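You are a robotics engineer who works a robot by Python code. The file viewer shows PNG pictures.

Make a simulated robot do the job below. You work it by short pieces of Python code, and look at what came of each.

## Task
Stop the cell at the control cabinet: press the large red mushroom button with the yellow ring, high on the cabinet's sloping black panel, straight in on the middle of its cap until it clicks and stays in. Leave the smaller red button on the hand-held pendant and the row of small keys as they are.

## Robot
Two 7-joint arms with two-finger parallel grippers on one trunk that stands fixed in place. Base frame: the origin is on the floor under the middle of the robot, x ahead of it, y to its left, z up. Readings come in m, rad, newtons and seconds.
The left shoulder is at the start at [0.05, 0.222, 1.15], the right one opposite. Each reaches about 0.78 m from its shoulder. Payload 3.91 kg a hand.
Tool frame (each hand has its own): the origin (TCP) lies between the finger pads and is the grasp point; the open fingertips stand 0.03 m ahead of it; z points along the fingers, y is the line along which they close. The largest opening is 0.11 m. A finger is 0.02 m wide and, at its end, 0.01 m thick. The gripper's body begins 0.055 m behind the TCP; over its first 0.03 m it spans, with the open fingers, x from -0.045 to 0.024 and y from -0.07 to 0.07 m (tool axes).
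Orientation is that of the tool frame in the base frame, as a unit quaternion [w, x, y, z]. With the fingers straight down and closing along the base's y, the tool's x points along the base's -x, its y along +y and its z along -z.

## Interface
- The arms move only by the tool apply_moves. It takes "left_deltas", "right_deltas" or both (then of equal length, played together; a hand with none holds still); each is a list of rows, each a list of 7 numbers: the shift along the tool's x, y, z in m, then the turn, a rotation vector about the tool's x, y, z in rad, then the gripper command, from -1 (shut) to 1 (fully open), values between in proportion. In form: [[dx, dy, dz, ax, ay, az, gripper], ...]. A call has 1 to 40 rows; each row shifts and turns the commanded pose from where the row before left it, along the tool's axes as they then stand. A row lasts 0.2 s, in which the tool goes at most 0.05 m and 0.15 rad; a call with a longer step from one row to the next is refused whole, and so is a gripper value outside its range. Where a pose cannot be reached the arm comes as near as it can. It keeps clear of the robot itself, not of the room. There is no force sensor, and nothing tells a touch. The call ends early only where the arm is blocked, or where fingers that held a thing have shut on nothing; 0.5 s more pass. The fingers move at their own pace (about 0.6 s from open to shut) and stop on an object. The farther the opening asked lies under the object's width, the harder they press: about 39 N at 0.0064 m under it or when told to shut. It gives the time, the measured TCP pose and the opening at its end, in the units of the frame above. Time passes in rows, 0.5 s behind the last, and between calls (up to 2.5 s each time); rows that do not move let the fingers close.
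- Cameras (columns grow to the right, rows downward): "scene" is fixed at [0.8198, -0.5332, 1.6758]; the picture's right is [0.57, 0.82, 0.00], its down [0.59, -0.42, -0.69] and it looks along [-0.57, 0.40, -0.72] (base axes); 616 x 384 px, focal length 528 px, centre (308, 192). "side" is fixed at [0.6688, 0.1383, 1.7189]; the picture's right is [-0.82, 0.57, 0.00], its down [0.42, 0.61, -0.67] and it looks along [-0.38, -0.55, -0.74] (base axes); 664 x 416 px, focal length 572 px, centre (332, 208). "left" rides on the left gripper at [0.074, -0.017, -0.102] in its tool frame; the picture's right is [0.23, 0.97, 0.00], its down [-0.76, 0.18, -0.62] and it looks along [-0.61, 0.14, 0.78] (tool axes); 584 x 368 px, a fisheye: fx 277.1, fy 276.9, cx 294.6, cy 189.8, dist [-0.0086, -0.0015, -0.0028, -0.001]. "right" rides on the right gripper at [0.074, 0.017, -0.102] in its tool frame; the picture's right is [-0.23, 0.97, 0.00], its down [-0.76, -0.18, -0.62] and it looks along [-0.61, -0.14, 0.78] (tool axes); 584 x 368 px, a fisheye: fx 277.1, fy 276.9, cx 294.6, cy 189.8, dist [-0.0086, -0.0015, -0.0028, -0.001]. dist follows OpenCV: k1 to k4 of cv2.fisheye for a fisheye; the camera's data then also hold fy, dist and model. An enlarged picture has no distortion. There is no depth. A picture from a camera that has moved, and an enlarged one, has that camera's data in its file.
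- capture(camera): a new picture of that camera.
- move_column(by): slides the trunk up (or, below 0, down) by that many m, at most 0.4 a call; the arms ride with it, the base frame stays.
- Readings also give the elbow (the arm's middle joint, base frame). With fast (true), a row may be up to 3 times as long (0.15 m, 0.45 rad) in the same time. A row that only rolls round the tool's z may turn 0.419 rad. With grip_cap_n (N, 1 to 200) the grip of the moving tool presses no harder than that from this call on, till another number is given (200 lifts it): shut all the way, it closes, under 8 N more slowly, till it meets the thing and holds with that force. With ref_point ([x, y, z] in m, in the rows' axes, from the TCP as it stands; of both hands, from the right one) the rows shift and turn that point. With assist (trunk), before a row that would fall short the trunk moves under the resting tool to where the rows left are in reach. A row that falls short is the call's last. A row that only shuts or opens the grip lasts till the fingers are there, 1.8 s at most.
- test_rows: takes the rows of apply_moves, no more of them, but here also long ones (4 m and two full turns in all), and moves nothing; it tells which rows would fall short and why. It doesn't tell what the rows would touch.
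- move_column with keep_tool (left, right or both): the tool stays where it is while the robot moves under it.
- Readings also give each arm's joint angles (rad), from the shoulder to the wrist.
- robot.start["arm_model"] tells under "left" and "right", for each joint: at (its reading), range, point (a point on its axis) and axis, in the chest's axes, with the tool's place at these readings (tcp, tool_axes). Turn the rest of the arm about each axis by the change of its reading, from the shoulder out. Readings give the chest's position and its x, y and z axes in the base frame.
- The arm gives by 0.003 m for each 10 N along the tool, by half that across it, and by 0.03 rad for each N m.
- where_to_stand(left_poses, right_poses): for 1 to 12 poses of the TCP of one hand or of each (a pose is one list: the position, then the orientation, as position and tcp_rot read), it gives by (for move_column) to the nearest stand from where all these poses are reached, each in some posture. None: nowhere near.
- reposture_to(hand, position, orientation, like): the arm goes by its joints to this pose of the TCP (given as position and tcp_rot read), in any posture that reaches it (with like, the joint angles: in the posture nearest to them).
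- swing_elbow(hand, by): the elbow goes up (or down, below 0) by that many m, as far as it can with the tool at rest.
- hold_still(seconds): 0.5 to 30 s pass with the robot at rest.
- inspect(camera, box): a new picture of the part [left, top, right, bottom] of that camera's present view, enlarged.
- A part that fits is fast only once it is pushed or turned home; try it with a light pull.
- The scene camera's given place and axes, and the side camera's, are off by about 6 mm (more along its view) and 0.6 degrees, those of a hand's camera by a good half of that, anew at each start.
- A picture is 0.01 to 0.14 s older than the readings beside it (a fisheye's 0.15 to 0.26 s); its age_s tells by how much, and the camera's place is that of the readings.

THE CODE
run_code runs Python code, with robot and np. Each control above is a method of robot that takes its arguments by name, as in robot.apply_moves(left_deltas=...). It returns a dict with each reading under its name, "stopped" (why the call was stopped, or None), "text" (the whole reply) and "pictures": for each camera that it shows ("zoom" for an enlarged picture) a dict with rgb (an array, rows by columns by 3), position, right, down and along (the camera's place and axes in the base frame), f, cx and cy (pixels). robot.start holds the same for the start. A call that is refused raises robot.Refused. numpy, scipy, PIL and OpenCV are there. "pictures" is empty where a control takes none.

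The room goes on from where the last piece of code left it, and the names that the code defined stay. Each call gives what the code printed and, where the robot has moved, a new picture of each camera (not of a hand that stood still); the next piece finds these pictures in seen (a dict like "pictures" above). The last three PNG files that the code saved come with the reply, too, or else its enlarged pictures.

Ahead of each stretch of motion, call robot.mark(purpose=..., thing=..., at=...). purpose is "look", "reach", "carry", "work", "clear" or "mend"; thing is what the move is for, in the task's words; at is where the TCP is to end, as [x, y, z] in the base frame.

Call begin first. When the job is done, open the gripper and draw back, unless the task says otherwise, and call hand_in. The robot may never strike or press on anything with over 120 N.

Request:
begin()

```text
The code runs in /workdir/runs/start0.
t: 0.0
left_position: [0.4031, -0.0042, 1.2401]
left_tcp_rot: [0.0, -0.001, 1.0, 0.0]
left_grip_width: 0.1102
left_joint angles: [2.091, 0.11, -1.328, 1.208, -1.152, 2.004, -1.885]
left_elbow: [0.3073, 0.2347, 1.3038]
right_position: [0.2968, -0.3738, 1.2576]
right_tcp_rot: [0.002, 0.0, 1.0, 0.0]
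right_grip_width: 0.1101
right_joint angles: [0.161, 2.255, 0.339, 1.707, 2.358, -1.892, 0.337]
right_elbow: [0.0415, -0.4474, 1.3448]
trunk travel left (down, up): [-0.392, 0.09]
chest position: [-0.0007, 0.0003, 1.1506]
chest axes: [[1.0, 0.0, 0.0], [0.0, 1.0, 0.0], [0.0, 0.0, 1.0]]
at 0 s; pictures: scene, right, left, side
```

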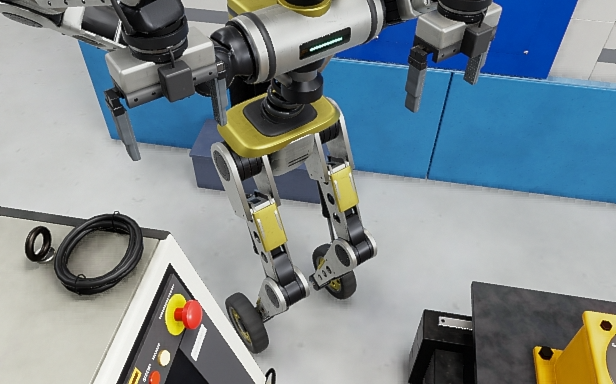

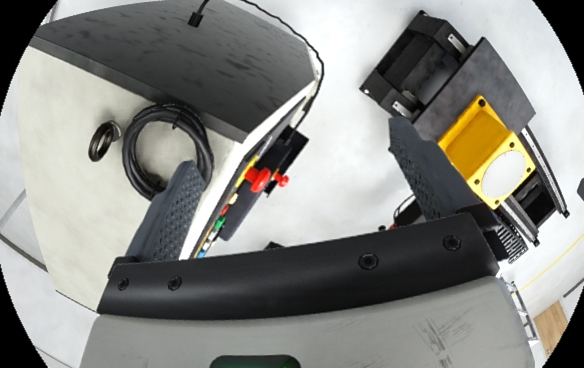

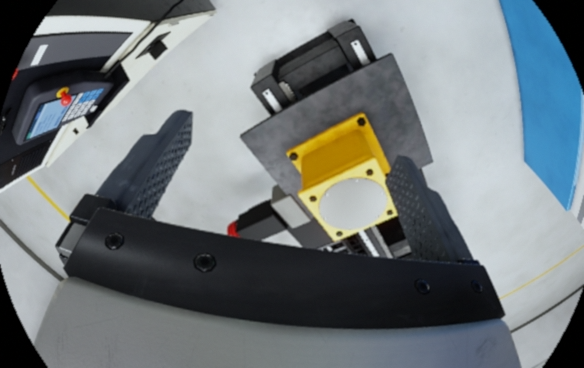

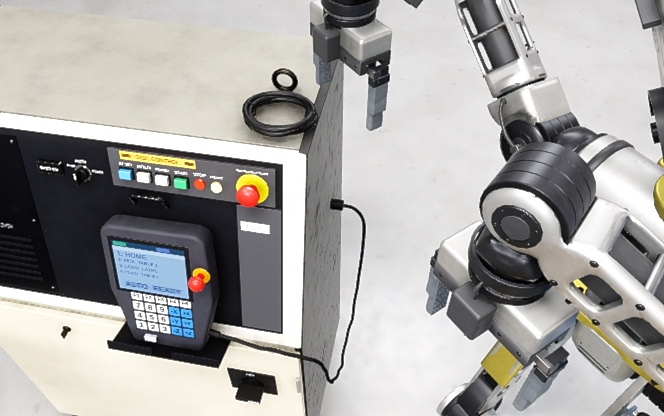

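```python
from PIL import Image
print(robot.start.keys())
print(robot.start['arm_model'])
for k,v in robot.start['pictures'].items():
    print(k,{a:b for a,b in v.items() if a!='rgb'})
Z={}
Z['scene']=robot.inspect(camera='scene',box=[130,270,250,370])['pictures']['zoom']
Z['side']=robot.inspect(camera='side',box=[200,150,320,250])['pictures']['zoom']
Z['right']=robot.inspect(camera='right',box=[210,140,310,220])['pictures']['zoom']
for k,v in Z.items():
    print(k,v['rgb'].shape,{a:b for a,b in v.items() if a!='rgb'})
    Image.fromarray(v['rgb']).save(f'z_{k}.png')
```

```text
dict_keys(['stopped', 'text', 't', 'left_position', 'left_tcp_rot', 'left_grip_width', 'left_joint angles', 'left_elbow', 'right_position', 'right_tcp_rot', 'right_grip_width', 'right_joint angles', 'right_elbow', 'trunk travel left (down, up)', 'chest position', 'chest axes', 'pictures', 'arm_model'])
{'left': {'at': [2.09056, 0.10926, -1.32872, 1.20724, -1.15227, 2.00294, -1.88496], 'range': [[-1.15192, 2.96706], [-0.40143, 2.56563], [-2.56563, 2.56563], [0.03491, 2.51327], [-2.86234, 2.86234], [-2.00713, 2.00713], [-3.00197, 3.00197]], 'point': [[0.05, 0.1578, 0.0], [0.05, 0.2222, 0.0], [0.127, 0.232, 0.0441], [0.3062, 0.2354, 0.1521], [0.3485, 0.1647, 0.1982], [0.4036, -0.0043, 0.2802], [0.4036, -0.0043, 0.2252]], 'axis': [[0.0, -1.0, 0.0], [-0.4967, 0.0, 0.8679], [-0.8628, -0.109, -0.4937], [0.5049, -0.2383, -0.8296], [-0.2814, 0.8632, -0.4191], [0.9508, 0.3098, -0.0002], [0.0001, 0.0003, 1.0]], 'slides': [False, False, False, False, False, False, False], 'tcp': [0.4036, -0.0044, 0.0902], 'tool_axes': [[-1.0, -0.0009, 0.0001], [-0.0009, 1.0, -0.0003], [-0.0001, -0.0003, -1.0]]}, 'right': {'at': [0.16022, 2.25427, 0.3379, 1.70676, 2.35811, -1.89141, 0.33667], 'range': [[-1.15192, 2.96706],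 [-0.40143, 2.56563], [-2.56563, 2.56563], [0.03491, 2.51327], [-2.86234, 2.86234], [-2.00713, 2.00713], [-3.00197, 3.00197]], 'point': [[0.05, -0.1578, 0.0], [0.05, -0.2222, 0.0], [0.041, -0.2915, 0.0557], [0.0378, -0.4488, 0.1936], [0.1208, -0.4348, 0.2362], [0.2963, -0.3736, 0.298], [0.2963, -0.3736, 0.243]], 'axis': [[0.0, -1.0, 0.0], [-0.9872, 0.0, -0.1595], [-0.1007, -0.7754, 0.6234], [-0.4439, 0.5958, 0.6694], [0.8958, 0.3125, 0.316], [0.3292, -0.9442, 0.0003], [0.001, 0.0, -1.0]], 'slides': [False, False, False, False, False, False, False], 'tcp': [0.2964, -0.3736, 0.108], 'tool_axes': [[-1.0, 0.0012, -0.001], [0.0012, 1.0, 0.0], [0.001, 0.0, -1.0]]}}
scene {'position': array([ 0.8198, -0.5332,  1.6758]), 'right': array([0.5736, 0.8192, 0.    ]), 'down': array([ 0.593 , -0.4152, -0.6899]), 'along': array([-0.5651,  0.3957, -0.7239]), 'f': 527.5, 'cx': 308.0, 'cy': 192.0, 'age_s': 0.079}
right {'position': array([ 0.2225, -0.3565,  1.3592]), 'right': array([2.291e-01, 9.734e-01, 4.000e-04]), 'down': array([ 0.7612, -0.1795,  0.6232]), 'along': array([ 0.6067, -0.1425, -0.7821]), 'f': 277.1, 'cx': 294.6, 'cy': 189.8, 'fy': 276.9, 'dist': array([-0.0086, -0.0015, -0.0028, -0.001 ]), 'model': 'fisheye', 'age_s': 0.194}
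left {'position': array([ 0.3295, -0.0211,  1.3417]), 'right': array([-2.278e-01,  9.737e-01, -4.000e-04]), 'down': array([0.7614, 0.1784, 0.6233]), 'along': array([ 0.607 ,  0.1417, -0.782 ]), 'f': 277.1, 'cx': 294.6, 'cy': 189.8, 'fy': 276.9, 'dist': array([-0.0086, -0.0015, -0.0028, -0.001 ]), 'model': 'fisheye', 'age_s': 0.244}
side {'position': array([0.6688, 0.1383, 1.7189]), 'right': array([-0.8237,  0.5671,  0.    ]), 'down': array([ 0.4207,  0.611 , -0.6706]), 'along': array([-0.3803, -0.5523, -0.7418]), 'f': 571.5, 'cx': 332.0, 'cy': 208.0, 'age_s': 0.113}
scene (384, 616, 3) {'position': array([ 0.8198, -0.5332,  1.6758]), 'right': array([0.5736, 0.8192, 0.    ]), 'down': array([ 0.593 , -0.4152, -0.6899]), 'along': array([-0.5651,  0.3957, -0.7239]), 'f': 2025.7, 'cx': 761.1, 'cy': -299.5, 'age_s': 0.079}
side (416, 664, 3) {'position': array([0.6688, 0.1383, 1.7189]), 'right': array([-0.8237,  0.5671,  0.    ]), 'down': array([ 0.4207,  0.611 , -0.6706]), 'along': array([-0.3803, -0.5523, -0.7418]), 'f': 2377.3, 'cx': 631.5, 'cy': 241.3, 'age_s': 0.113}
right (584, 584, 3) {'position': array([ 0.2225, -0.3565,  1.3592]), 'right': array([2.291e-01, 9.734e-01, 4.000e-04]), 'down': array([ 0.7612, -0.1795,  0.6232]), 'along': array([ 0.6067, -0.1425, -0.7821]), 'f': 1554.2, 'cx': 496.0, 'cy': 350.2, 'age_s': 0.194}
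at 0 s; pictures: z_scene.png, z_side.png, z_right.png
```

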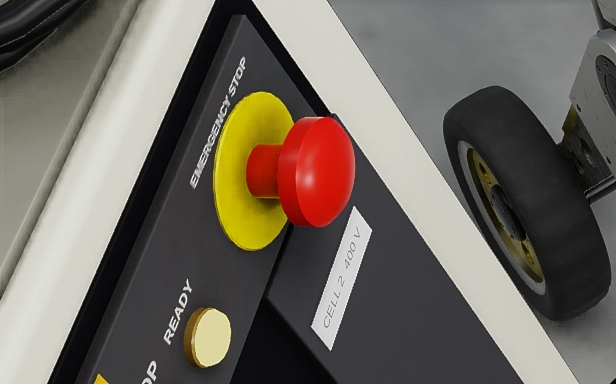

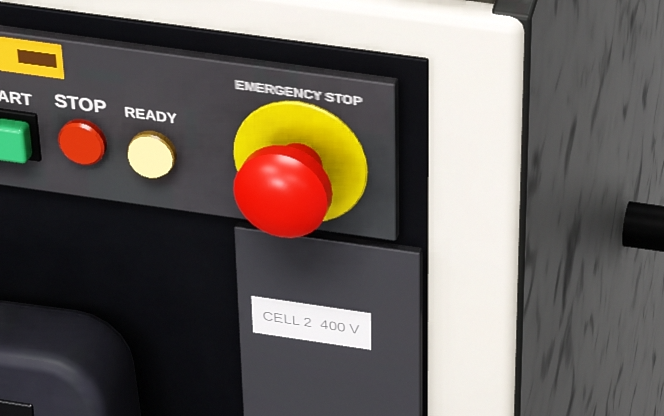

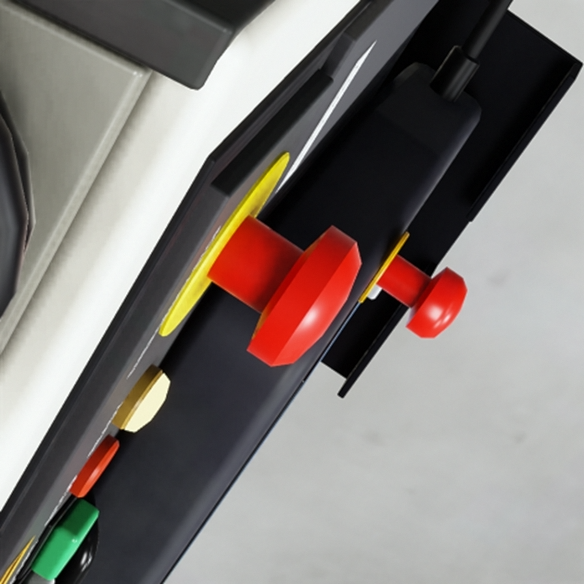

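```python
Z['scene2']=robot.inspect(camera='scene',box=[80,224,320,384])['pictures']['zoom']
Z['side2']=robot.inspect(camera='side',box=[90,130,330,350])['pictures']['zoom']
Z['right2']=robot.inspect(camera='right',box=[170,70,340,270])['pictures']['zoom']
for k in ['scene2','side2','right2']:
    v=Z[k]
    print(k,v['rgb'].shape,{a:b for a,b in v.items() if a!='rgb'})
    im=Image.fromarray(v['rgb']); im.resize((im.width*2,im.height*2),Image.LANCZOS).save(f'z_{k}.png')
def ray(c,u,v):
    d=np.array(c['along'])+np.array(c['right'])*(u-c['cx'])/c['f']+np.array(c['down'])*(v-c['cy'])/c['f']
    return np.array(c['position']),d/np.linalg.norm(d)
def tri(rs):
    A=np.zeros((3,3));b=np.zeros(3)
    for p,d in rs:
        M=np.eye(3)-np.outer(d,d);A+=M;b+=M@p
    x=np.linalg.solve(A,b)
    return x,[round(float(np.linalg.norm(np.cross(x-p,d))),4) for p,d in rs]
print('ring',tri([ray(Z['scene'],256,171),ray(Z['side'],300,161),ray(Z['right'],225,245)]))
print('cap',tri([ray(Z['scene'],330,173),ray(Z['side'],281,196),ray(Z['right'],322,305)]))
print('ready',tri([ray(Z['scene'],212,338),ray(Z['side'],150,157),ray(Z['right'],150,403)]))
```

```text
scene2 (384, 616, 3) {'position': array([ 0.8198, -0.5332,  1.6758]), 'right': array([0.5736, 0.8192, 0.    ]), 'down': array([ 0.593 , -0.4152, -0.6899]), 'along': array([-0.5651,  0.3957, -0.7239]), 'f': 1266.0, 'cx': 567.2, 'cy': -76.8, 'age_s': 0.079}
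side2 (416, 664, 3) {'position': array([0.6688, 0.1383, 1.7189]), 'right': array([-0.8237,  0.5671,  0.    ]), 'down': array([ 0.4207,  0.611 , -0.6706]), 'along': array([-0.3803, -0.5523, -0.7418]), 'f': 1080.6, 'cx': 562.7, 'cy': 147.5, 'age_s': 0.113}
right2 (584, 584, 3) {'position': array([ 0.2225, -0.3565,  1.3592]), 'right': array([2.291e-01, 9.734e-01, 4.000e-04]), 'down': array([ 0.7612, -0.1795,  0.6232]), 'along': array([ 0.6067, -0.1425, -0.7821]), 'f': 709.3, 'cx': 413.9, 'cy': 355.6, 'age_s': 0.194}
ring (array([ 0.41325386, -0.46664204,  1.05173898]), [0.0034, 0.0037, 0.0019])
cap (array([ 0.43168543, -0.44735273,  1.05833725]), [0.0045, 0.0044, 0.0017])
ready (array([ 0.45931809, -0.50491143,  1.04773304]), [0.0036, 0.0038, 0.0012])
at 0 s; pictures: z_scene2.png, z_side2.png, z_right2.png
```

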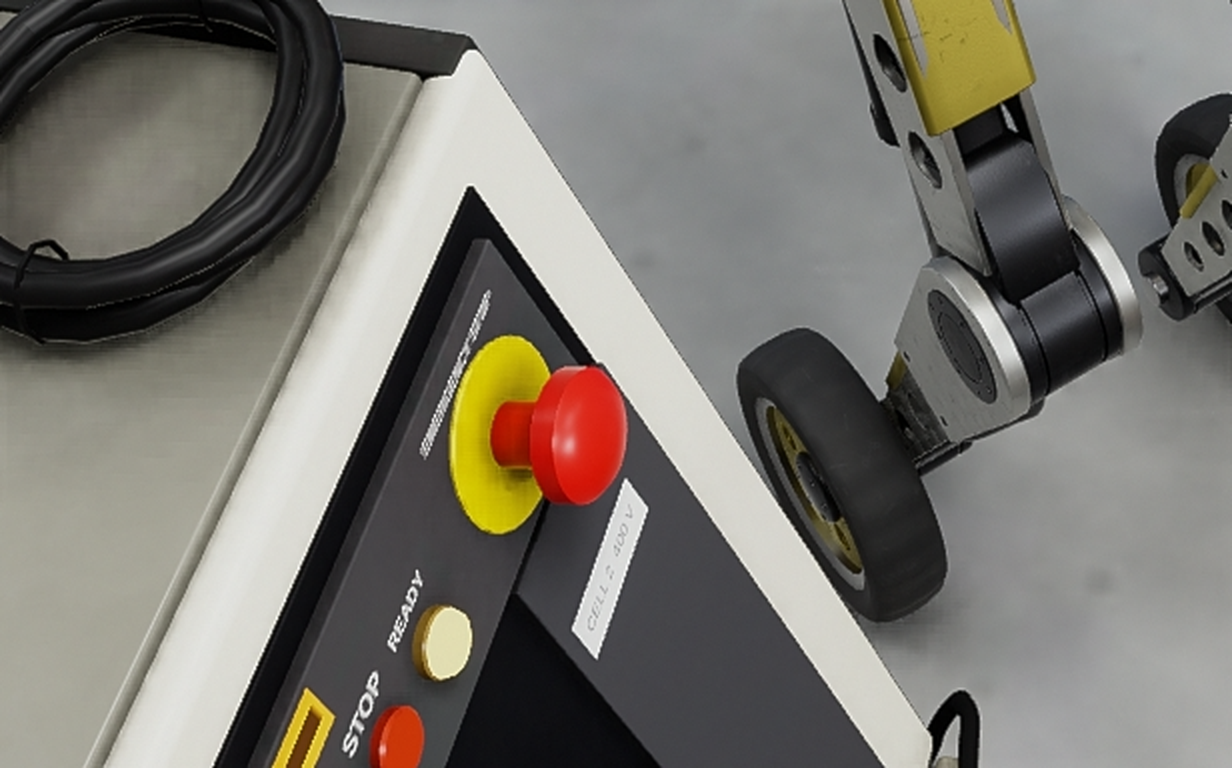

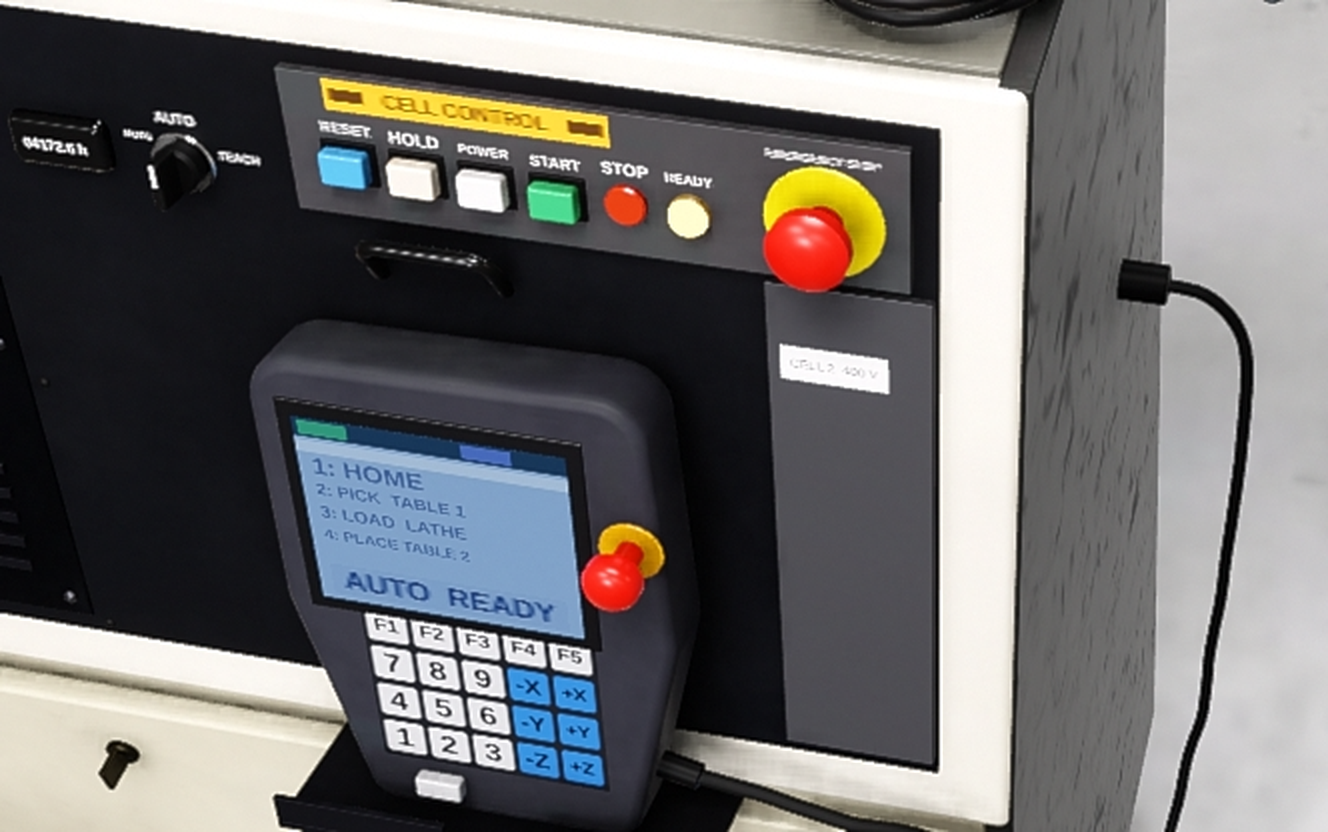

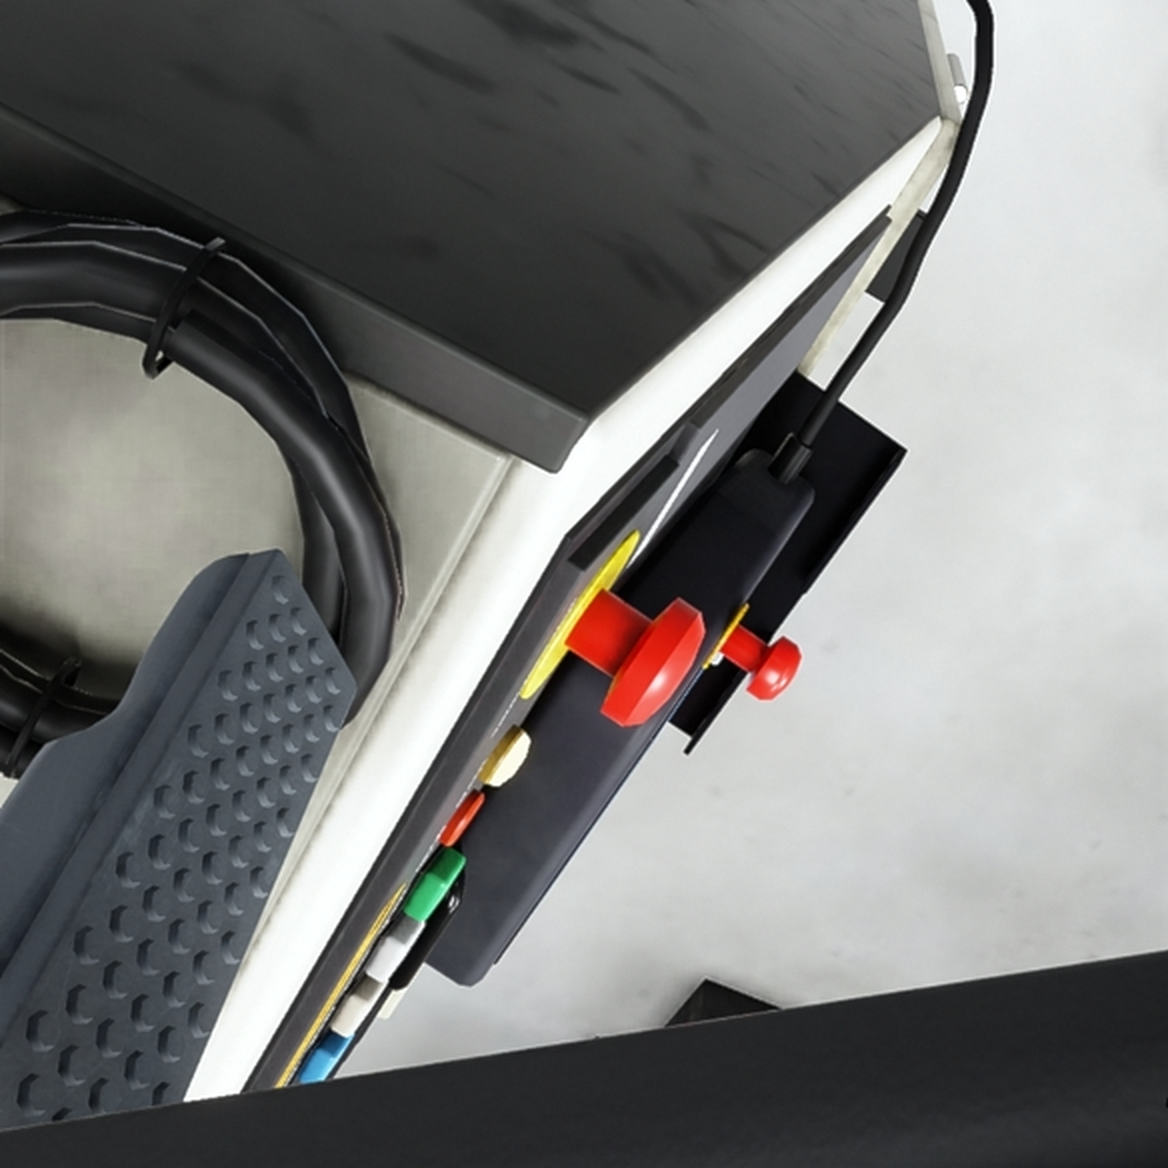

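```python
from scipy.optimize import least_squares
from scipy.spatial.transform import Rotation as Rot
h=lambda u,v:((u+0.5)/2-0.5+0.5,(v+0.5)/2-0.5+0.5)
obs={
'blkTR':[('scene2',*h(471,186)),('side2',*h(941,129)),('right2',*h(567,535))],
'plTR':[('scene2',*h(489,239)),('side2',*h(911,151)),('right2',*h(582,570))],
'labTR':[('scene2',*h(626,479)),('side2',*h(888,360))],
'labBR':[('scene2',*h(649,509)),('side2',*h(889,394)),('right2',*h(718,428))],
'labBL':[('scene2',*h(597,659)),('side2',*h(780,378))],
'labTL':[('scene2',*h(571,630)),('side2',*h(779,344))],
'ready':[('scene2',*h(448,643)),('side2',*h(688,218)),('right2',*h(512,759))],
'stop':[('scene2',*h(402,741)),('side2',*h(625,206)),('right2',*h(466,819))],
'yTR':[('scene2',*h(307,687)),('side2',*h(608,117)),('right2',*h(400,886))],
'yBR':[('scene2',*h(335,717)),('side2',*h(610,148))],
'wTR':[('scene2',*h(474,50)),('side2',*h(1025,93)),('right2',*h(590,420))],
'wBR':[('scene2',*h(932,735)),('side2',*h(1008,825)),('right2',*h(945,118))],
'lpTL':[('scene2',*h(515,594)),('side2',*h(765,282))],
'lpTR':[('scene2',*h(601,364)),('side2',*h(932,305)),('right2',*h(699,429))],
'lpBR':[('side2',*h(934,770)),('right2',*h(890,218))],
'ring':[('scene',256,171),('side',300.5,161),('right',225,245)],
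}
for k,o in obs.items():
    x,r=tri([ray(Z[c],u,v) for c,u,v in o]);print(k,x.round(4),r)
names=list(obs)
cams=['scene','side','right']
def adj(c,p):
    R=Rot.from_rotvec(p[3:]).as_matrix()
    d=dict(c);d['position']=c['position']+p[:3]
    for a in['right','down','along']:d[a]=R@c[a]
    return d
def proj(c,X):
    d=np.array(X)-c['position'];z=d@c['along']
    return np.stack([c['cx']+c['f']*(d@c['right'])/z,c['cy']+c['f']*(d@c['down'])/z],-1)
def base(c):return [i for i,n in enumerate(cams) if c.startswith(n)][0]
def res(p):
    cp=p[:18].reshape(3,6);X=p[18:].reshape(-1,3);r=[]
    for i,k in enumerate(names):
        for c,u,v in obs[k]:
            r+=list((proj(adj(Z[c],cp[base(c)]),X[i])-[u,v])/(2.5 if k[0]=='w' else 1.0))
    for i,s in enumerate([1,1,.55]):
        r+=list(cp[i,:3]/(0.004*s))+list(cp[i,3:]/(0.006*s))
    return np.array(r)
X0=np.array([tri([ray(Z[c],u,v) for c,u,v in obs[k]])[0] for k in names])
s=least_squares(res,np.r_[np.zeros(18),X0.ravel()])
CP=s.x[:18].reshape(3,6);X=dict(zip(names,s.x[18:].reshape(-1,3)))
print(CP.round(4),s.cost)
for k in X:print(k,X[k].round(4))
def U(v):return np.array(v)/np.linalg.norm(v)
print('down',U(X['wBR']-X['wTR']),U(X['lpBR']-X['lpTR']))
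print('hor',U(X['yTR']-X['plTR']),U(X['lpTL']-X['lpTR']),U(X['labTL']-X['labTR']))
# horizontal direction from long level edges in the side view
c=adj(Z['side2'],CP[1])
for a,b in [((0,6),(941,129)),((276,66),(911,151)),((0,614),(938,771)),((300,207),(911,294))]:
    n=np.cross(ray(c,*h(*a))[1],ray(c,*h(*b))[1]);d=U(np.cross(n,[0,0,1]));print(d,np.degrees(np.arctan2(d[1],d[0])))
c=adj(Z['scene2'],CP[0])
for a,b in [((214,767),(471,186)),((105,767),(424,80))]:
    n=np.cross(ray(c,*h(*a))[1],ray(c,*h(*b))[1]);d=U(np.cross(n,[0,0,1]));print(d,np.degrees(np.arctan2(d[1],d[0])))
c=adj(Z['right2'],CP[2])
for a,b in [((243,1090),(567,535))]:
    n=np.cross(ray(c,*h(*a))[1],ray(c,*h(*b))[1]);d=U(np.cross(n,[0,0,1]));print(d,np.degrees(np.arctan2(d[1],d[0])))
```

```text
blkTR [ 0.3646 -0.4451  1.0969] [0.0038, 0.004, 0.0027]
plTR [ 0.3782 -0.4476  1.0894] [0.004, 0.0041, 0.0026]
labTR [ 0.4047 -0.4351  0.983 ] [0.0035, 0.0035]
labBR [ 0.4096 -0.4323  0.968 ] [0.0033, 0.0042, 0.0029]
labBL [ 0.4438 -0.4672  0.966 ] [0.0031, 0.0031]
labTL [ 0.4401 -0.471   0.9832] [0.0033, 0.0033]
ready [ 0.4593 -0.5048  1.0477] [0.0037, 0.004, 0.0013]
stop [ 0.4781 -0.5261  1.0484] [0.0035, 0.0034, 0.0013]
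yTR [ 0.471  -0.539   1.0835] [0.0032, 0.0047, 0.0029]
yBR [ 0.4745 -0.5375  1.0707] [0.0036, 0.0036]
wTR [ 0.3333 -0.427   1.1133] [0.0044, 0.004, 0.0021]
wBR [ 0.4131 -0.3472  0.7056] [0.0023, 0.0044, 0.0024]
lpTL [ 0.4372 -0.4818  1.0129] [0.0033, 0.0033]
lpTR [ 0.3855 -0.4282  1.0161] [0.0033, 0.0041, 0.0024]
lpBR [ 0.436  -0.3764  0.747 ] [0.0038, 0.0038]
ring [ 0.4132 -0.4666  1.0517] [0.0034, 0.0038, 0.002]
[[ 0.0026 -0.0035 -0.0015  0.0019 -0.0059  0.0085]
 [ 0.0035 -0.0034 -0.0047  0.0035 -0.0039  0.0079]
 [-0.0018  0.0021  0.0019 -0.0018 -0.0005 -0.0017]] 29.096605133084974
blkTR [ 0.3703 -0.45    1.0878]
plTR [ 0.3842 -0.4524  1.0804]
labTR [ 0.4123 -0.4397  0.9756]
labBR [ 0.4154 -0.4362  0.9578]
labBL [ 0.4516 -0.4715  0.9586]
labTL [ 0.448  -0.4754  0.9758]
ready [ 0.4666 -0.5096  1.0392]
stop [ 0.4855 -0.5309  1.0404]
yTR [ 0.4783 -0.544   1.0748]
yBR [ 0.4827 -0.542   1.0636]
wTR [ 0.338  -0.4315  1.1031]
wBR [ 0.4183 -0.3497  0.6921]
lpTL [ 0.4451 -0.4863  1.0056]
lpTR [ 0.3911 -0.4322  1.0062]
lpBR [ 0.4432 -0.3793  0.7313]
ring [ 0.4196 -0.4712  1.0427]
down [ 0.18825875  0.19178592 -0.96321171] [ 0.18301147  0.18567125 -0.96541856]
hor [ 0.71566557 -0.69713017 -0.04280555] [ 0.70615162 -0.7080238  -0.00722418] [ 0.70707979 -0.70711868  0.00461957]
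[ 0.71062225 -0.70357375  0.        ] -44.714434513170914
[ 0.70909278 -0.70511519  0.        ] -44.83885070418792
[ 0.71150941 -0.70267657  0.        ] -44.64214191436762
[ 0.70910249 -0.70510542  0.        ] -44.8380613353764
[ 0.70929531 -0.70491145  0.        ] -44.82239102666218
[ 0.71482053 -0.69930795  0.        ] -44.37150733848837
[ 0.70757137 -0.70664188  0.        ] -44.96234249990048
at 0 s; pictures: none, as the robot has not moved
```

```python
az=np.radians(45.2);tl=np.radians(15.2)
N=np.array([np.cos(az)*np.cos(tl),np.sin(az)*np.cos(tl),np.sin(tl)])
H=np.array([np.sin(az),-np.cos(az),0]);UP=np.cross(H,N)
print(N,H,UP)
cap=np.array([0.4365,-0.4485,1.055])
AM=robot.start['arm_model']['right']
chest=np.array(robot.start['chest position'])
def fk(q,ch=None):
    ch=chest if ch is None else ch
    R=np.eye(3);t=np.zeros(3);pts=[]
    for i in range(7):
        p=np.array(AM['point'][i]);a=U(AM['axis'][i])
        pts.append(R@p+t+ch)
        Ri=Rot.from_rotvec(a*(q[i]-AM['at'][i])).as_matrix()
        t=t+R@(p-Ri@p);R=R@Ri
    return R@np.array(AM['tcp'])+t+ch,R@np.array(AM['tool_axes']).T,np.array(pts)
rng=np.array(AM['range']);q0=np.array(AM['at'])
def quat(R):
    x,y,z,w=Rot.from_matrix(R).as_quat();return [w,x,y,z]
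def Rq(q):return Rot.from_quat([q[1],q[2],q[3],q[0]]).as_matrix()
rs=np.random.RandomState(0)
for dz in [0.09,0,-0.1,-0.2,-0.3]:
    best=[]
    for tr in range(12):
        def f(q):
            p,R,pts=fk(q,chest+[0,0,dz])
            return np.r_[(p+0.03*R[:,2]-cap)*100,R[:,2]+N,0.002*(q-q0)]
        qi=q0 if tr==0 else rs.uniform(rng[:,0]+.06,rng[:,1]-.06)
        s=least_squares(f,qi,bounds=(rng[:,0]+.05,rng[:,1]-.05))
        p,R,pts=fk(s.x,chest+[0,0,dz])
        best.append((round(np.degrees(np.arccos(-R[:,2]@N)),1),tr,s.x.round(2).tolist(),pts[3].round(3).tolist()))
    print(dz,best[0]);[print('    ',b) for b in sorted(best)[:4]]
for roll in range(0,360,45):
    z=-N;x=np.cos(np.radians(roll))*UP+np.sin(np.radians(roll))*H;R=np.c_[x,np.cross(z,x),z]
    print(roll,robot.where_to_stand(right_poses=[list(cap+N*d)+quat(R) for d in (0.08,0.015)])['text'])
```

```text
[0.67998364 0.68474746 0.26218918] [ 0.70957074 -0.70463421  0.        ] [-0.18474746 -0.18604177  0.96501649]
code4:32: RuntimeWarning: invalid value encountered in arccos
  best.append((round(np.degrees(np.arccos(-R[:,2]@N)),1),tr,s.x.round(2).tolist(),pts[3].round(3).tolist()))
0.09 (np.float64(29.1), 0, [-1.1, 2.52, 0.6, 1.41, 1.63, -1.75, 2.95], [0.278, -0.387, 1.338])
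     (np.float64(13.7), 1, [1.84, 0.49, -2.52, 1.12, -1.5, 1.96, -2.36], [0.311, -0.353, 1.297])
     (np.float64(13.7), 2, [1.84, 0.49, -2.52, 1.12, -1.5, 1.96, -2.36], [0.311, -0.353, 1.297])
     (np.float64(13.7), 4, [1.84, 0.49, -2.52, 1.12, 1.64, -1.96, 0.02], [0.311, -0.353, 1.297])
     (np.float64(29.1), 0, [-1.1, 2.52, 0.6, 1.41, 1.63, -1.75, 2.95], [0.278, -0.387, 1.338])
0 (np.float64(25.9), 0, [-0.97, 2.52, 0.65, 1.39, 1.61, -1.96, -2.29], [0.263, -0.386, 1.278])
     (np.float64(25.9), 0, [-0.97, 2.52, 0.65, 1.39, 1.61, -1.96, -2.29], [0.263, -0.386, 1.278])
     (np.float64(nan), 1, [1.16, -0.16, 0.71, 0.91, -2.13, -1.96, 0.34], [0.327, -0.188, 1.047])
     (np.float64(nan), 2, [1.16, -0.16, 0.71, 0.91, 1.01, 1.96, 0.34], [0.327, -0.188, 1.047])
     (np.float64(nan), 3, [1.16, -0.16, 0.71, 0.91, 1.01, 1.96, 0.34], [0.327, -0.188, 1.047])
-0.1 (np.float64(34.6), 0, [-0.68, 2.52, 0.61, 1.48, 1.6, -1.96, 2.73], [0.217, -0.387, 1.234])
     (np.float64(34.6), 0, [-0.68, 2.52, 0.61, 1.48, 1.6, -1.96, 2.73], [0.217, -0.387, 1.234])
     (np.float64(34.6), 1, [-0.68, 2.52, 0.61, 1.48, 1.6, -1.96, -2.32], [0.217, -0.387, 1.234])
     (np.float64(34.6), 2, [-0.68, 2.52, 0.61, 1.48, 1.6, -1.96, -2.32], [0.217, -0.387, 1.234])
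     (np.float64(nan), 3, [1.36, -0.15, 0.72, 0.89, -2.28, -1.96, 0.34], [0.342, -0.19, 1.003])
-0.2 (np.float64(44.4), 0, [-0.46, 2.52, 0.65, 1.51, 1.48, -1.96, 2.83], [0.174, -0.387, 1.166])
     (np.float64(44.4), 0, [-0.46, 2.52, 0.65, 1.51, 1.48, -1.96, 2.83], [0.174, -0.387, 1.166])
     (np.float64(nan), 1, [1.69, -0.15, 1.03, 0.67, -2.64, -1.96, 0.34], [0.343, -0.194, 0.997])
     (np.float64(nan), 2, [2.01, -0.16, 2.04, 0.67, 2.81, -1.93, 0.34], [0.321, -0.192, 1.07])
     (np.float64(nan), 3, [1.69, -0.15, 1.03, 0.67, -2.64, -1.96, 0.34], [0.343, -0.194, 0.997])
-0.3 (np.float64(53.1), 0, [-0.36, 2.52, 0.75, 1.51, 1.23, -1.96, 2.9], [0.15, -0.385, 1.079])
     (np.float64(6.7), 4, [2.01, -0.1, 1.49, 0.41, 0.0, 1.96, 0.06], [0.319, -0.212, 0.978])
     (np.float64(6.7), 7, [2.01, -0.1, 1.49, 0.41, 0.0, 1.96, 0.06], [0.319, -0.212, 0.978])
     (np.float64(6.7), 9, [2.01, -0.1, 1.49, 0.41, 0.0, 1.96, 0.1], [0.319, -0.212, 0.978])
     (np.float64(6.7), 11, [2.01, -0.1, 1.49, 0.41, 0.0, 1.96, 0.06], [0.319, -0.212, 0.978])
0 by: None
45 by: None
90 by: None
135 by: None
180 by: None
225 by: None
270 by: None
315 by: None
at 0 s; pictures: scene, side
```

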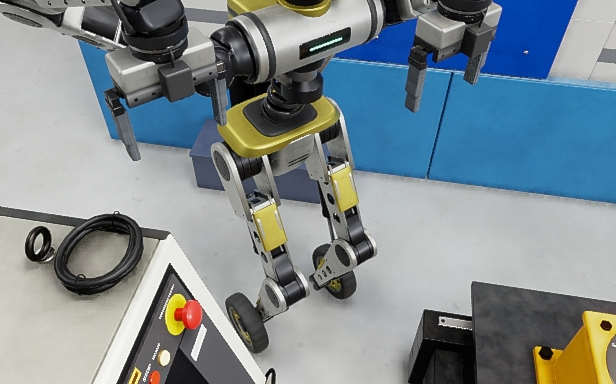

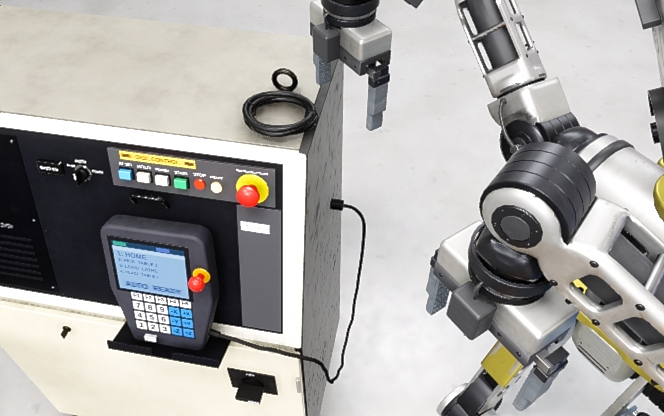

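```python
for dz in [0.09,0.06,0.03,0]:
  for so in [0.04,0.02,0,-0.02]:
    def f(q):
        p,R,pts=fk(q,chest+[0,0,dz])
        return np.r_[(p+0.03*R[:,2]-cap-so*N)*100,R[:,2]+N,0.002*(q-q0)]
    s=least_squares(f,q0,bounds=(rng[:,0]+.05,rng[:,1]-.05))
    p,R,pts=fk(s.x,chest+[0,0,dz])
    z=R[:,2]
    print(dz,so,round(np.degrees(np.arccos(-z@N)),1),z.round(2),'H',round(-z@H,2),'UP',round(-z@UP,2),s.x.round(2),pts[3].round(3),pts[5].round(3))
for lean in [0,5,10,15,20,25]:
    z=-(N*np.cos(np.radians(lean))-H*np.sin(np.radians(lean)));x=UP;R=np.c_[x,np.cross(z,x),z]
    print(lean,[robot.where_to_stand(right_poses=[list(cap+N*d-0.03*z)+quat(R)])['text'] for d in (0.04,0.02,0,-0.02)])
Z['f1']=robot.inspect(camera='scene',box=[90,60,250,170])['pictures']['zoom']
Z['f2']=robot.inspect(camera='side',box=[290,30,420,140])['pictures']['zoom']
Z['f3']=robot.inspect(camera='scene',box=[380,30,510,120])['pictures']['zoom']
for k in ['f1','f2','f3']:
    v=Z[k];im=Image.fromarray(v['rgb']); im.resize((im.width*2,im.height*2),Image.LANCZOS).save(f'z_{k}.png')
```

```text
0.09 0.04 36.3 [-0.25 -0.65 -0.71] H -0.28 UP 0.52 [-1.1   2.52  0.71  1.4   1.61 -1.74  2.95] [ 0.278 -0.386  1.34 ] [ 0.519 -0.278  1.223]
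0.09 0.02 32.6 [-0.3  -0.67 -0.68] H -0.25 UP 0.48 [-1.1   2.52  0.65  1.4   1.62 -1.75  2.95] [ 0.278 -0.386  1.339] [ 0.517 -0.288  1.21 ]
0.09 0 29.1 [-0.35 -0.68 -0.64] H -0.23 UP 0.43 [-1.1   2.52  0.6   1.41  1.63 -1.75  2.95] [ 0.278 -0.387  1.338] [ 0.514 -0.299  1.197]
0.09 -0.02 25.9 [-0.39 -0.69 -0.61] H -0.21 UP 0.38 [-1.1   2.52  0.54  1.41  1.65 -1.75 -2.88] [ 0.278 -0.388  1.337] [ 0.51  -0.311  1.183]
0.06 0.04 33.3 [-0.28 -0.68 -0.67] H -0.28 UP 0.47 [-1.1   2.52  0.78  1.37  1.56 -1.86  2.95] [ 0.278 -0.385  1.311] [ 0.525 -0.271  1.214]
0.06 0.02 29.3 [-0.34 -0.7  -0.63] H -0.25 UP 0.42 [-1.1   2.52  0.72  1.37  1.58 -1.87  2.95] [ 0.278 -0.386  1.31 ] [ 0.524 -0.282  1.2  ]
0.06 0 25.5 [-0.39 -0.7  -0.59] H -0.22 UP 0.37 [-1.1   2.52  0.66  1.37  1.6  -1.88 -2.88] [ 0.278 -0.386  1.309] [ 0.522 -0.294  1.186]
0.06 -0.02 21.8 [-0.44 -0.71 -0.55] H -0.19 UP 0.32 [-1.1   2.52  0.59  1.37  1.62 -1.88  2.95] [ 0.278 -0.387  1.308] [ 0.519 -0.306  1.171]
0.03 0.04 31.5 [-0.3  -0.69 -0.65] H -0.27 UP 0.44 [-1.09  2.52  0.84  1.34  1.54 -1.96  2.9 ] [ 0.277 -0.384  1.285] [ 0.53  -0.269  1.209]
0.03 0.02 27.7 [-0.36 -0.7  -0.61] H -0.24 UP 0.4 [-1.08  2.52  0.76  1.34  1.57 -1.96  2.81] [ 0.275 -0.385  1.286] [ 0.529 -0.28   1.195]
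0.03 0 23.9 [-0.41 -0.71 -0.57] H -0.21 UP 0.35 [-1.07  2.52  0.69  1.35  1.59 -1.96 -2.32] [ 0.275 -0.386  1.287] [ 0.526 -0.293  1.181]
0.03 -0.02 20.1 [-0.46 -0.71 -0.53] H -0.18 UP 0.29 [-1.07  2.52  0.62  1.35  1.61 -1.96  2.47] [ 0.274 -0.387  1.286] [ 0.524 -0.305  1.166]
0 0.04 33.5 [-0.27 -0.7  -0.66] H -0.31 UP 0.46 [-1.    2.52  0.81  1.37  1.56 -1.96  2.9 ] [ 0.266 -0.385  1.275] [ 0.522 -0.267  1.211]
0 0.02 29.7 [-0.32 -0.71 -0.63] H -0.27 UP 0.41 [-0.98  2.52  0.73  1.38  1.58 -1.96 -2.48] [ 0.264 -0.386  1.277] [ 0.521 -0.279  1.198]
0 0 25.9 [-0.37 -0.72 -0.59] H -0.24 UP 0.37 [-0.97  2.52  0.65  1.39  1.61 -1.96 -2.29] [ 0.263 -0.386  1.278] [ 0.519 -0.291  1.184]
0 -0.02 22.1 [-0.43 -0.72 -0.55] H -0.2 UP 0.32 [-0.96  2.52  0.58  1.39  1.62 -1.96  2.45] [ 0.262 -0.387  1.278] [ 0.517 -0.304  1.17 ]
0 ['by: None', 'by: 0.0', 'by: 0.0', 'by: 0.0']
5 ['by: 0.0', 'by: 0.0', 'by: 0.0', 'by: 0.0']
10 ['by: 0.0', 'by: 0.0', 'by: 0.0', 'by: 0.0']
15 ['by: 0.0', 'by: 0.0', 'by: 0.0', 'by: 0.0']
20 ['by: 0.0', 'by: 0.0', 'by: 0.0', 'by: 0.0']
25 ['by: 0.0', 'by: 0.0', 'by: 0.0', 'by: 0.0']
at 0 s; pictures: scene, side, z_f1.png, z_f2.png, z_f3.png
```

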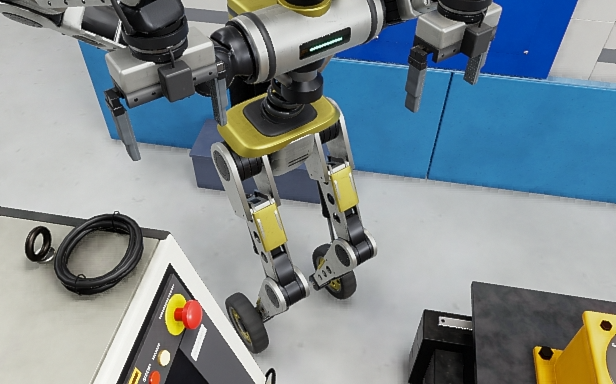

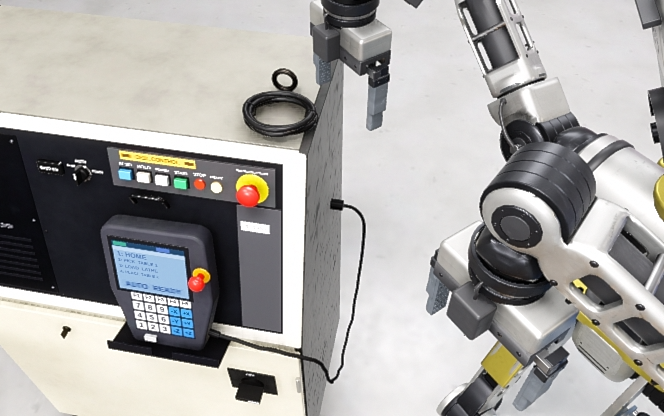

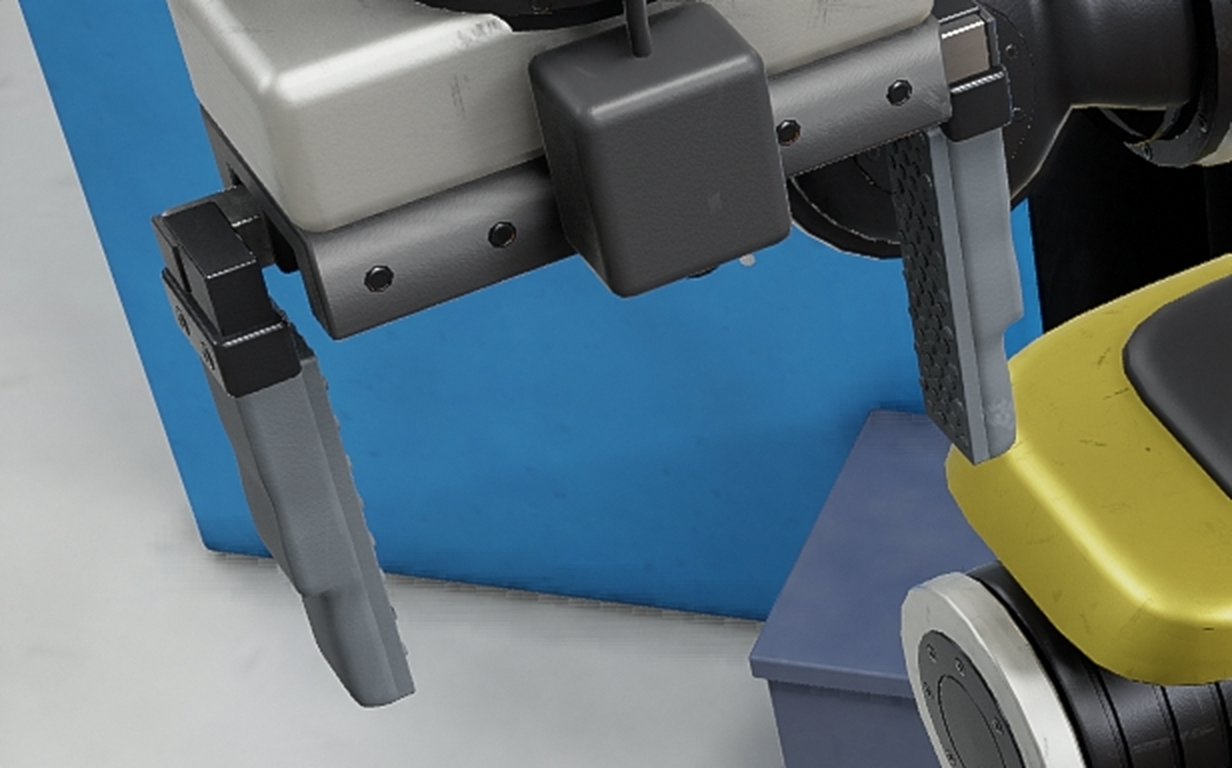

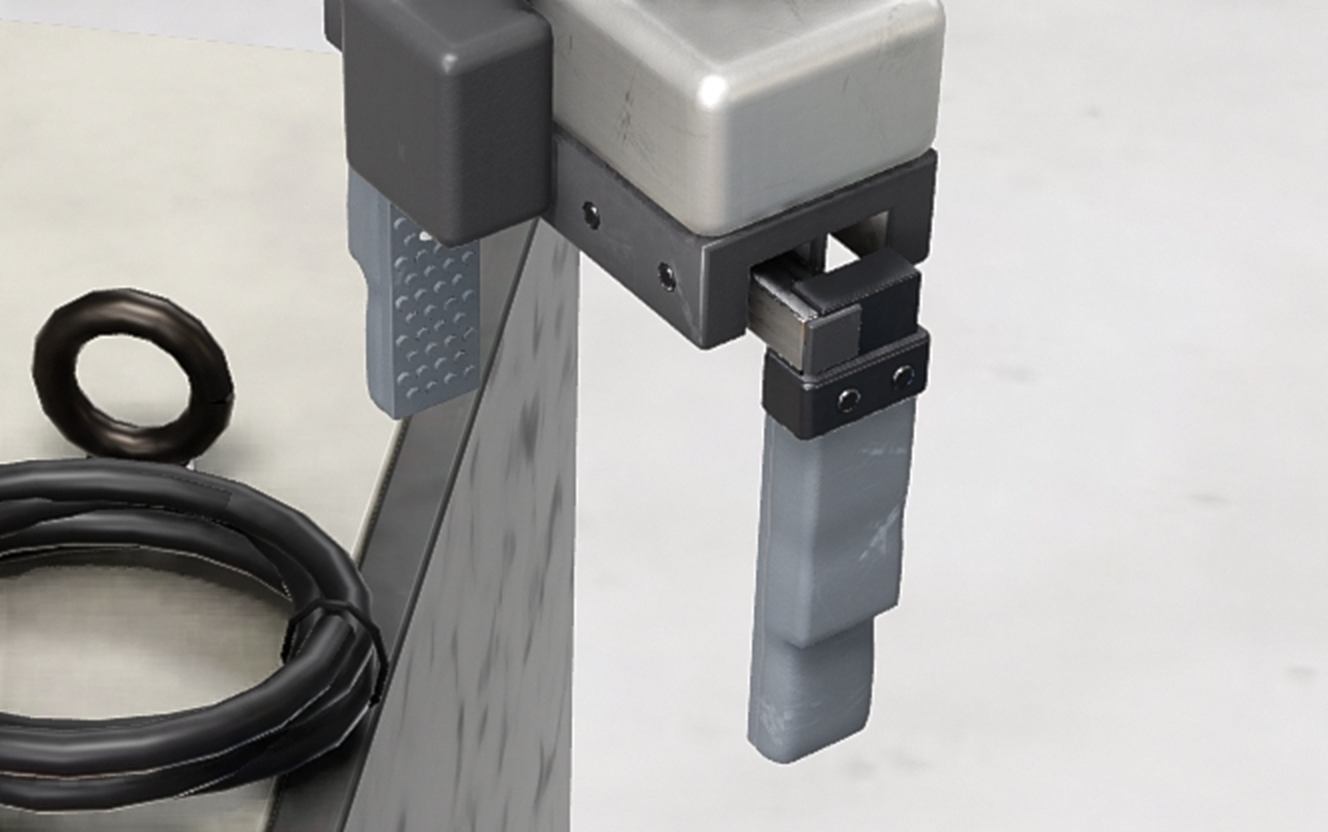

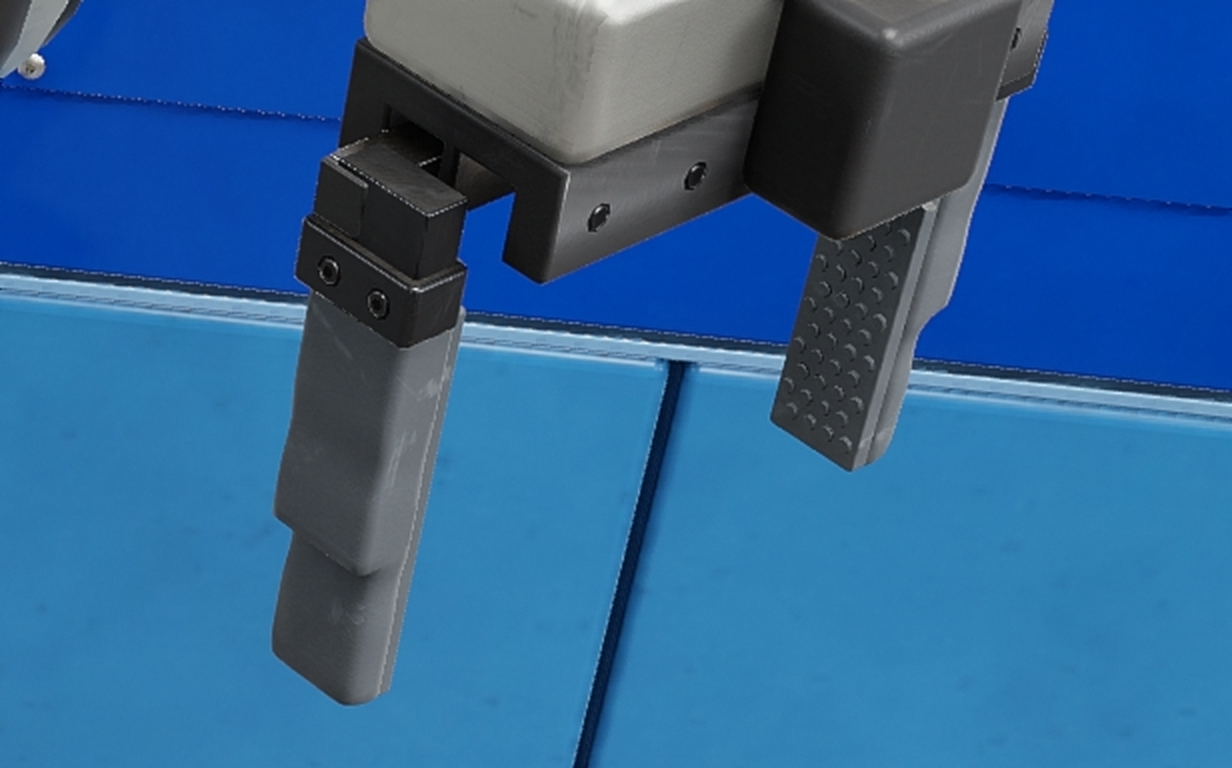

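```python
C0=np.array([0.335,-0.429,1.11])
def cabd(P):
    P=np.atleast_2d(P);d=P-C0
    a=np.stack([d@N,-(d@H),d[:,2]-0.03],1)
    out=np.linalg.norm(np.maximum(a,0),axis=1)+np.minimum(a.max(1),0)
    return np.minimum(out,np.linalg.norm(P-(cap-0.015*N),axis=1)-0.022)
HP=np.array([[x,y,z] for x in(-.01,.01) for y in(-.065,.065) for z in(.03,)]+[[x,y,z] for x in(-.045,.03) for y in(-.07,.07) for z in(-.055,-.11)]+[[.095,.017,-.1]])
def clear(q,ch=None):
    p,R,pts=fk(q,ch)
    t=np.linspace(0,1,6)[:,None]
    arm=np.r_[pts[1]+(pts[3]-pts[1])*t,pts[3]+(pts[5]-pts[3])*t]
    return min((cabd(arm)-0.06).min(),cabd(p+HP@R.T).min())
def patheval(qa,qb):
    ts=np.linspace(0,1,21);P=np.array([fk(qa+(qb-qa)*t)[0] for t in ts])
    d=P[-1]-P[0];s=np.clip((P-P[0])@d/(d@d),0,1)
    dev=np.linalg.norm(P-P[0]-s[:,None]*d,axis=1).max()
    return dev,min(P[0,2],P[-1,2])-P[:,2].min(),min(clear(qa+(qb-qa)*t) for t in ts),np.linalg.norm(np.diff(P,axis=0),axis=1).sum()
out=[]
for tr in range(70):
    qi=rs.uniform(rng[:,0]+.06,rng[:,1]-.06)
    def f(q):
        p,R,pts=fk(q)
        return np.r_[(p+0.03*R[:,2]-cap-0.05*N)*30,max(0,np.linalg.norm(R[:,2]+N)-0.2)*3,0.005*(q-qi)]
    s=least_squares(f,qi,bounds=(rng[:,0]+.05,rng[:,1]-.05),max_nfev=60)
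    p,R,pts=fk(s.x);l=np.degrees(np.arccos(min(1,-R[:,2]@N)))
    if l<24 and np.linalg.norm(p+0.03*R[:,2]-cap-0.05*N)<0.01: out.append((np.round(patheval(q0,s.x),3).tolist(),round(float(l),1),s.x.round(2).tolist(),pts[3].round(2).tolist()))
for o in sorted(out)[:14]:print(o)
def rows_to(poses,p0,R0,g=-1):
    rows=[];p,R=np.array(p0),R0
    for i,(pn,Rn) in enumerate(poses):
        rows.append([float(v) for v in np.r_[R.T@(pn-p),Rot.from_matrix(R.T@Rn).as_rotvec(),g if np.isscalar(g) else g[i]]]);p,R=pn,Rn
    return rows
p0=np.array(robot.start['right_position']);R0=Rq(robot.start['right_tcp_rot'])
def leanR(th,phi,sgn):
    t=np.cos(np.radians(phi))*UP-np.sin(np.radians(phi))*H;th=np.radians(th)
    z=-(N*np.cos(th)+t*np.sin(th));x=sgn*(t*np.cos(th)-N*np.sin(th))
    return np.c_[x,np.cross(z,x),z]
for sgn in (1,-1):
  for th in [5,20,24,28,32]:
    R=leanR(th,32,sgn)
    p=cap+0.02*N-R@[0.01*sgn,0,0.03]
    print(sgn,th,round(np.degrees(Rot.from_matrix(R0.T@R).magnitude())),robot.test_rows(right_deltas=rows_to([(p,R)],p0,R0))['text'])
```

```text
([0.296, 0.005, -0.184, 1.008], 11.5, [1.67, -0.26, 2.19, 0.74, 2.81, -1.83, -0.01], [0.34, -0.16, 1.17])
([0.334, 0.102, -0.159, 0.848], 11.5, [1.11, -0.19, 0.45, 0.97, -1.93, -1.96, 2.22], [0.32, -0.17, 1.04])
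([0.334, 0.102, -0.155, 0.848], 11.5, [1.11, -0.19, 0.46, 0.97, -1.93, -1.96, -0.02], [0.32, -0.17, 1.04])
([0.335, 0.102, -0.16, 0.849], 11.5, [1.1, -0.19, 0.44, 0.97, -1.93, -1.96, 2.65], [0.32, -0.17, 1.03])
([0.337, 0.103, -0.167, 0.852], 11.5, [1.09, -0.18, 0.43, 0.96, -1.95, -1.96, 2.0], [0.32, -0.18, 1.03])
([0.337, 0.103, -0.166, 0.853], 11.5, [1.1, -0.18, 0.43, 0.96, -1.95, -1.96, 1.27], [0.32, -0.18, 1.03])
([0.337, 0.103, -0.162, 0.852], 11.5, [1.1, -0.18, 0.43, 0.96, -1.95, -1.96, -0.92], [0.32, -0.18, 1.03])
([0.337, 0.103, -0.16, 0.853], 11.5, [1.09, -0.18, 0.43, 0.96, -1.95, -1.96, -0.57], [0.32, -0.18, 1.03])
([0.339, 0.104, -0.17, 0.857], 11.5, [1.09, -0.18, 0.43, 0.95, -1.96, -1.96, -1.38], [0.32, -0.18, 1.03])
([0.342, 0.105, -0.165, 0.864], 11.5, [1.09, -0.18, 0.44, 0.93, -1.98, -1.96, 0.4], [0.32, -0.18, 1.03])
([0.344, 0.106, -0.168, 0.87], 11.5, [1.09, -0.18, 0.45, 0.92, -2.0, -1.96, 0.7], [0.32, -0.18, 1.03])
([0.344, 0.106, -0.157, 0.879], 11.5, [1.18, -0.26, 0.63, 0.97, -2.05, -1.9, 0.09], [0.32, -0.16, 1.05])
([0.346, 0.027, -0.201, 1.155], 3.0, [1.78, -0.09, 2.52, 0.6, 2.71, -1.96, 0.21], [0.34, -0.21, 1.2])
([0.347, 0.107, -0.174, 0.876], 11.5, [1.1, -0.18, 0.46, 0.91, -2.01, -1.96, 2.02], [0.32, -0.18, 1.03])
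1 5 72 right hand would fall short: row 1 (row 1: joint 2, 6 at its end (1 is at the shoulder); short by 0.095 m and 0.454 rad; another posture of the arm reaches the last pose; with assist the robot looks for a place from which the rows are in reach)
1 20 62 right hand would fall short: row 1 (row 1: joint 2, 6 at its end (1 is at the shoulder); short by 0.03 m and 0.122 rad; another posture of the arm reaches the last pose; with assist the robot looks for a place from which the rows are in reach)
1 24 59 right hand would fall short: row 1 (row 1: joint 2, 6 at its end (1 is at the shoulder); short by 0.008 m and 0.035 rad; another posture of the arm reaches the last pose; with assist the robot looks for a place from which the rows are in reach)
1 28 57 every row is in reach
1 32 55 every row is in reach
-1 5 168 right hand would fall short: row 1 (row 1: joint 2, 6 at its end (1 is at the shoulder); short by 0.065 m and 0.733 rad; another posture of the arm reaches the last pose; with assist the robot looks for a place from which the rows are in reach)
-1 20 162 right hand would fall short: row 1 (row 1: joint 2, 6, 7 at its end (1 is at the shoulder); short by 0.019 m and 0.209 rad; another posture of the arm reaches the last pose; with assist the robot looks for a place from which the rows are in reach)
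-1 24 161 right hand would fall short: row 1 (row 1: joint 2, 7 at its end (1 is at the shoulder); short by 0.017 m and 0.175 rad; another posture of the arm reaches the last pose; with assist the robot looks for a place from which the rows are in reach)
-1 28 159 right hand would fall short: row 1 (row 1: joint 2, 7 at its end (1 is at the shoulder); short by 0.017 m and 0.175 rad; another posture of the arm reaches the last pose; with assist the robot looks for a place from which the rows are in reach)
-1 32 158 right hand would fall short: row 1 (row 1: joint 2, 7 at its end (1 is at the shoulder); short by 0.017 m and 0.175 rad; another posture of the arm reaches the last pose; with assist the robot looks for a place from which the rows are in reach)
at 0 s; pictures: scene, side
```

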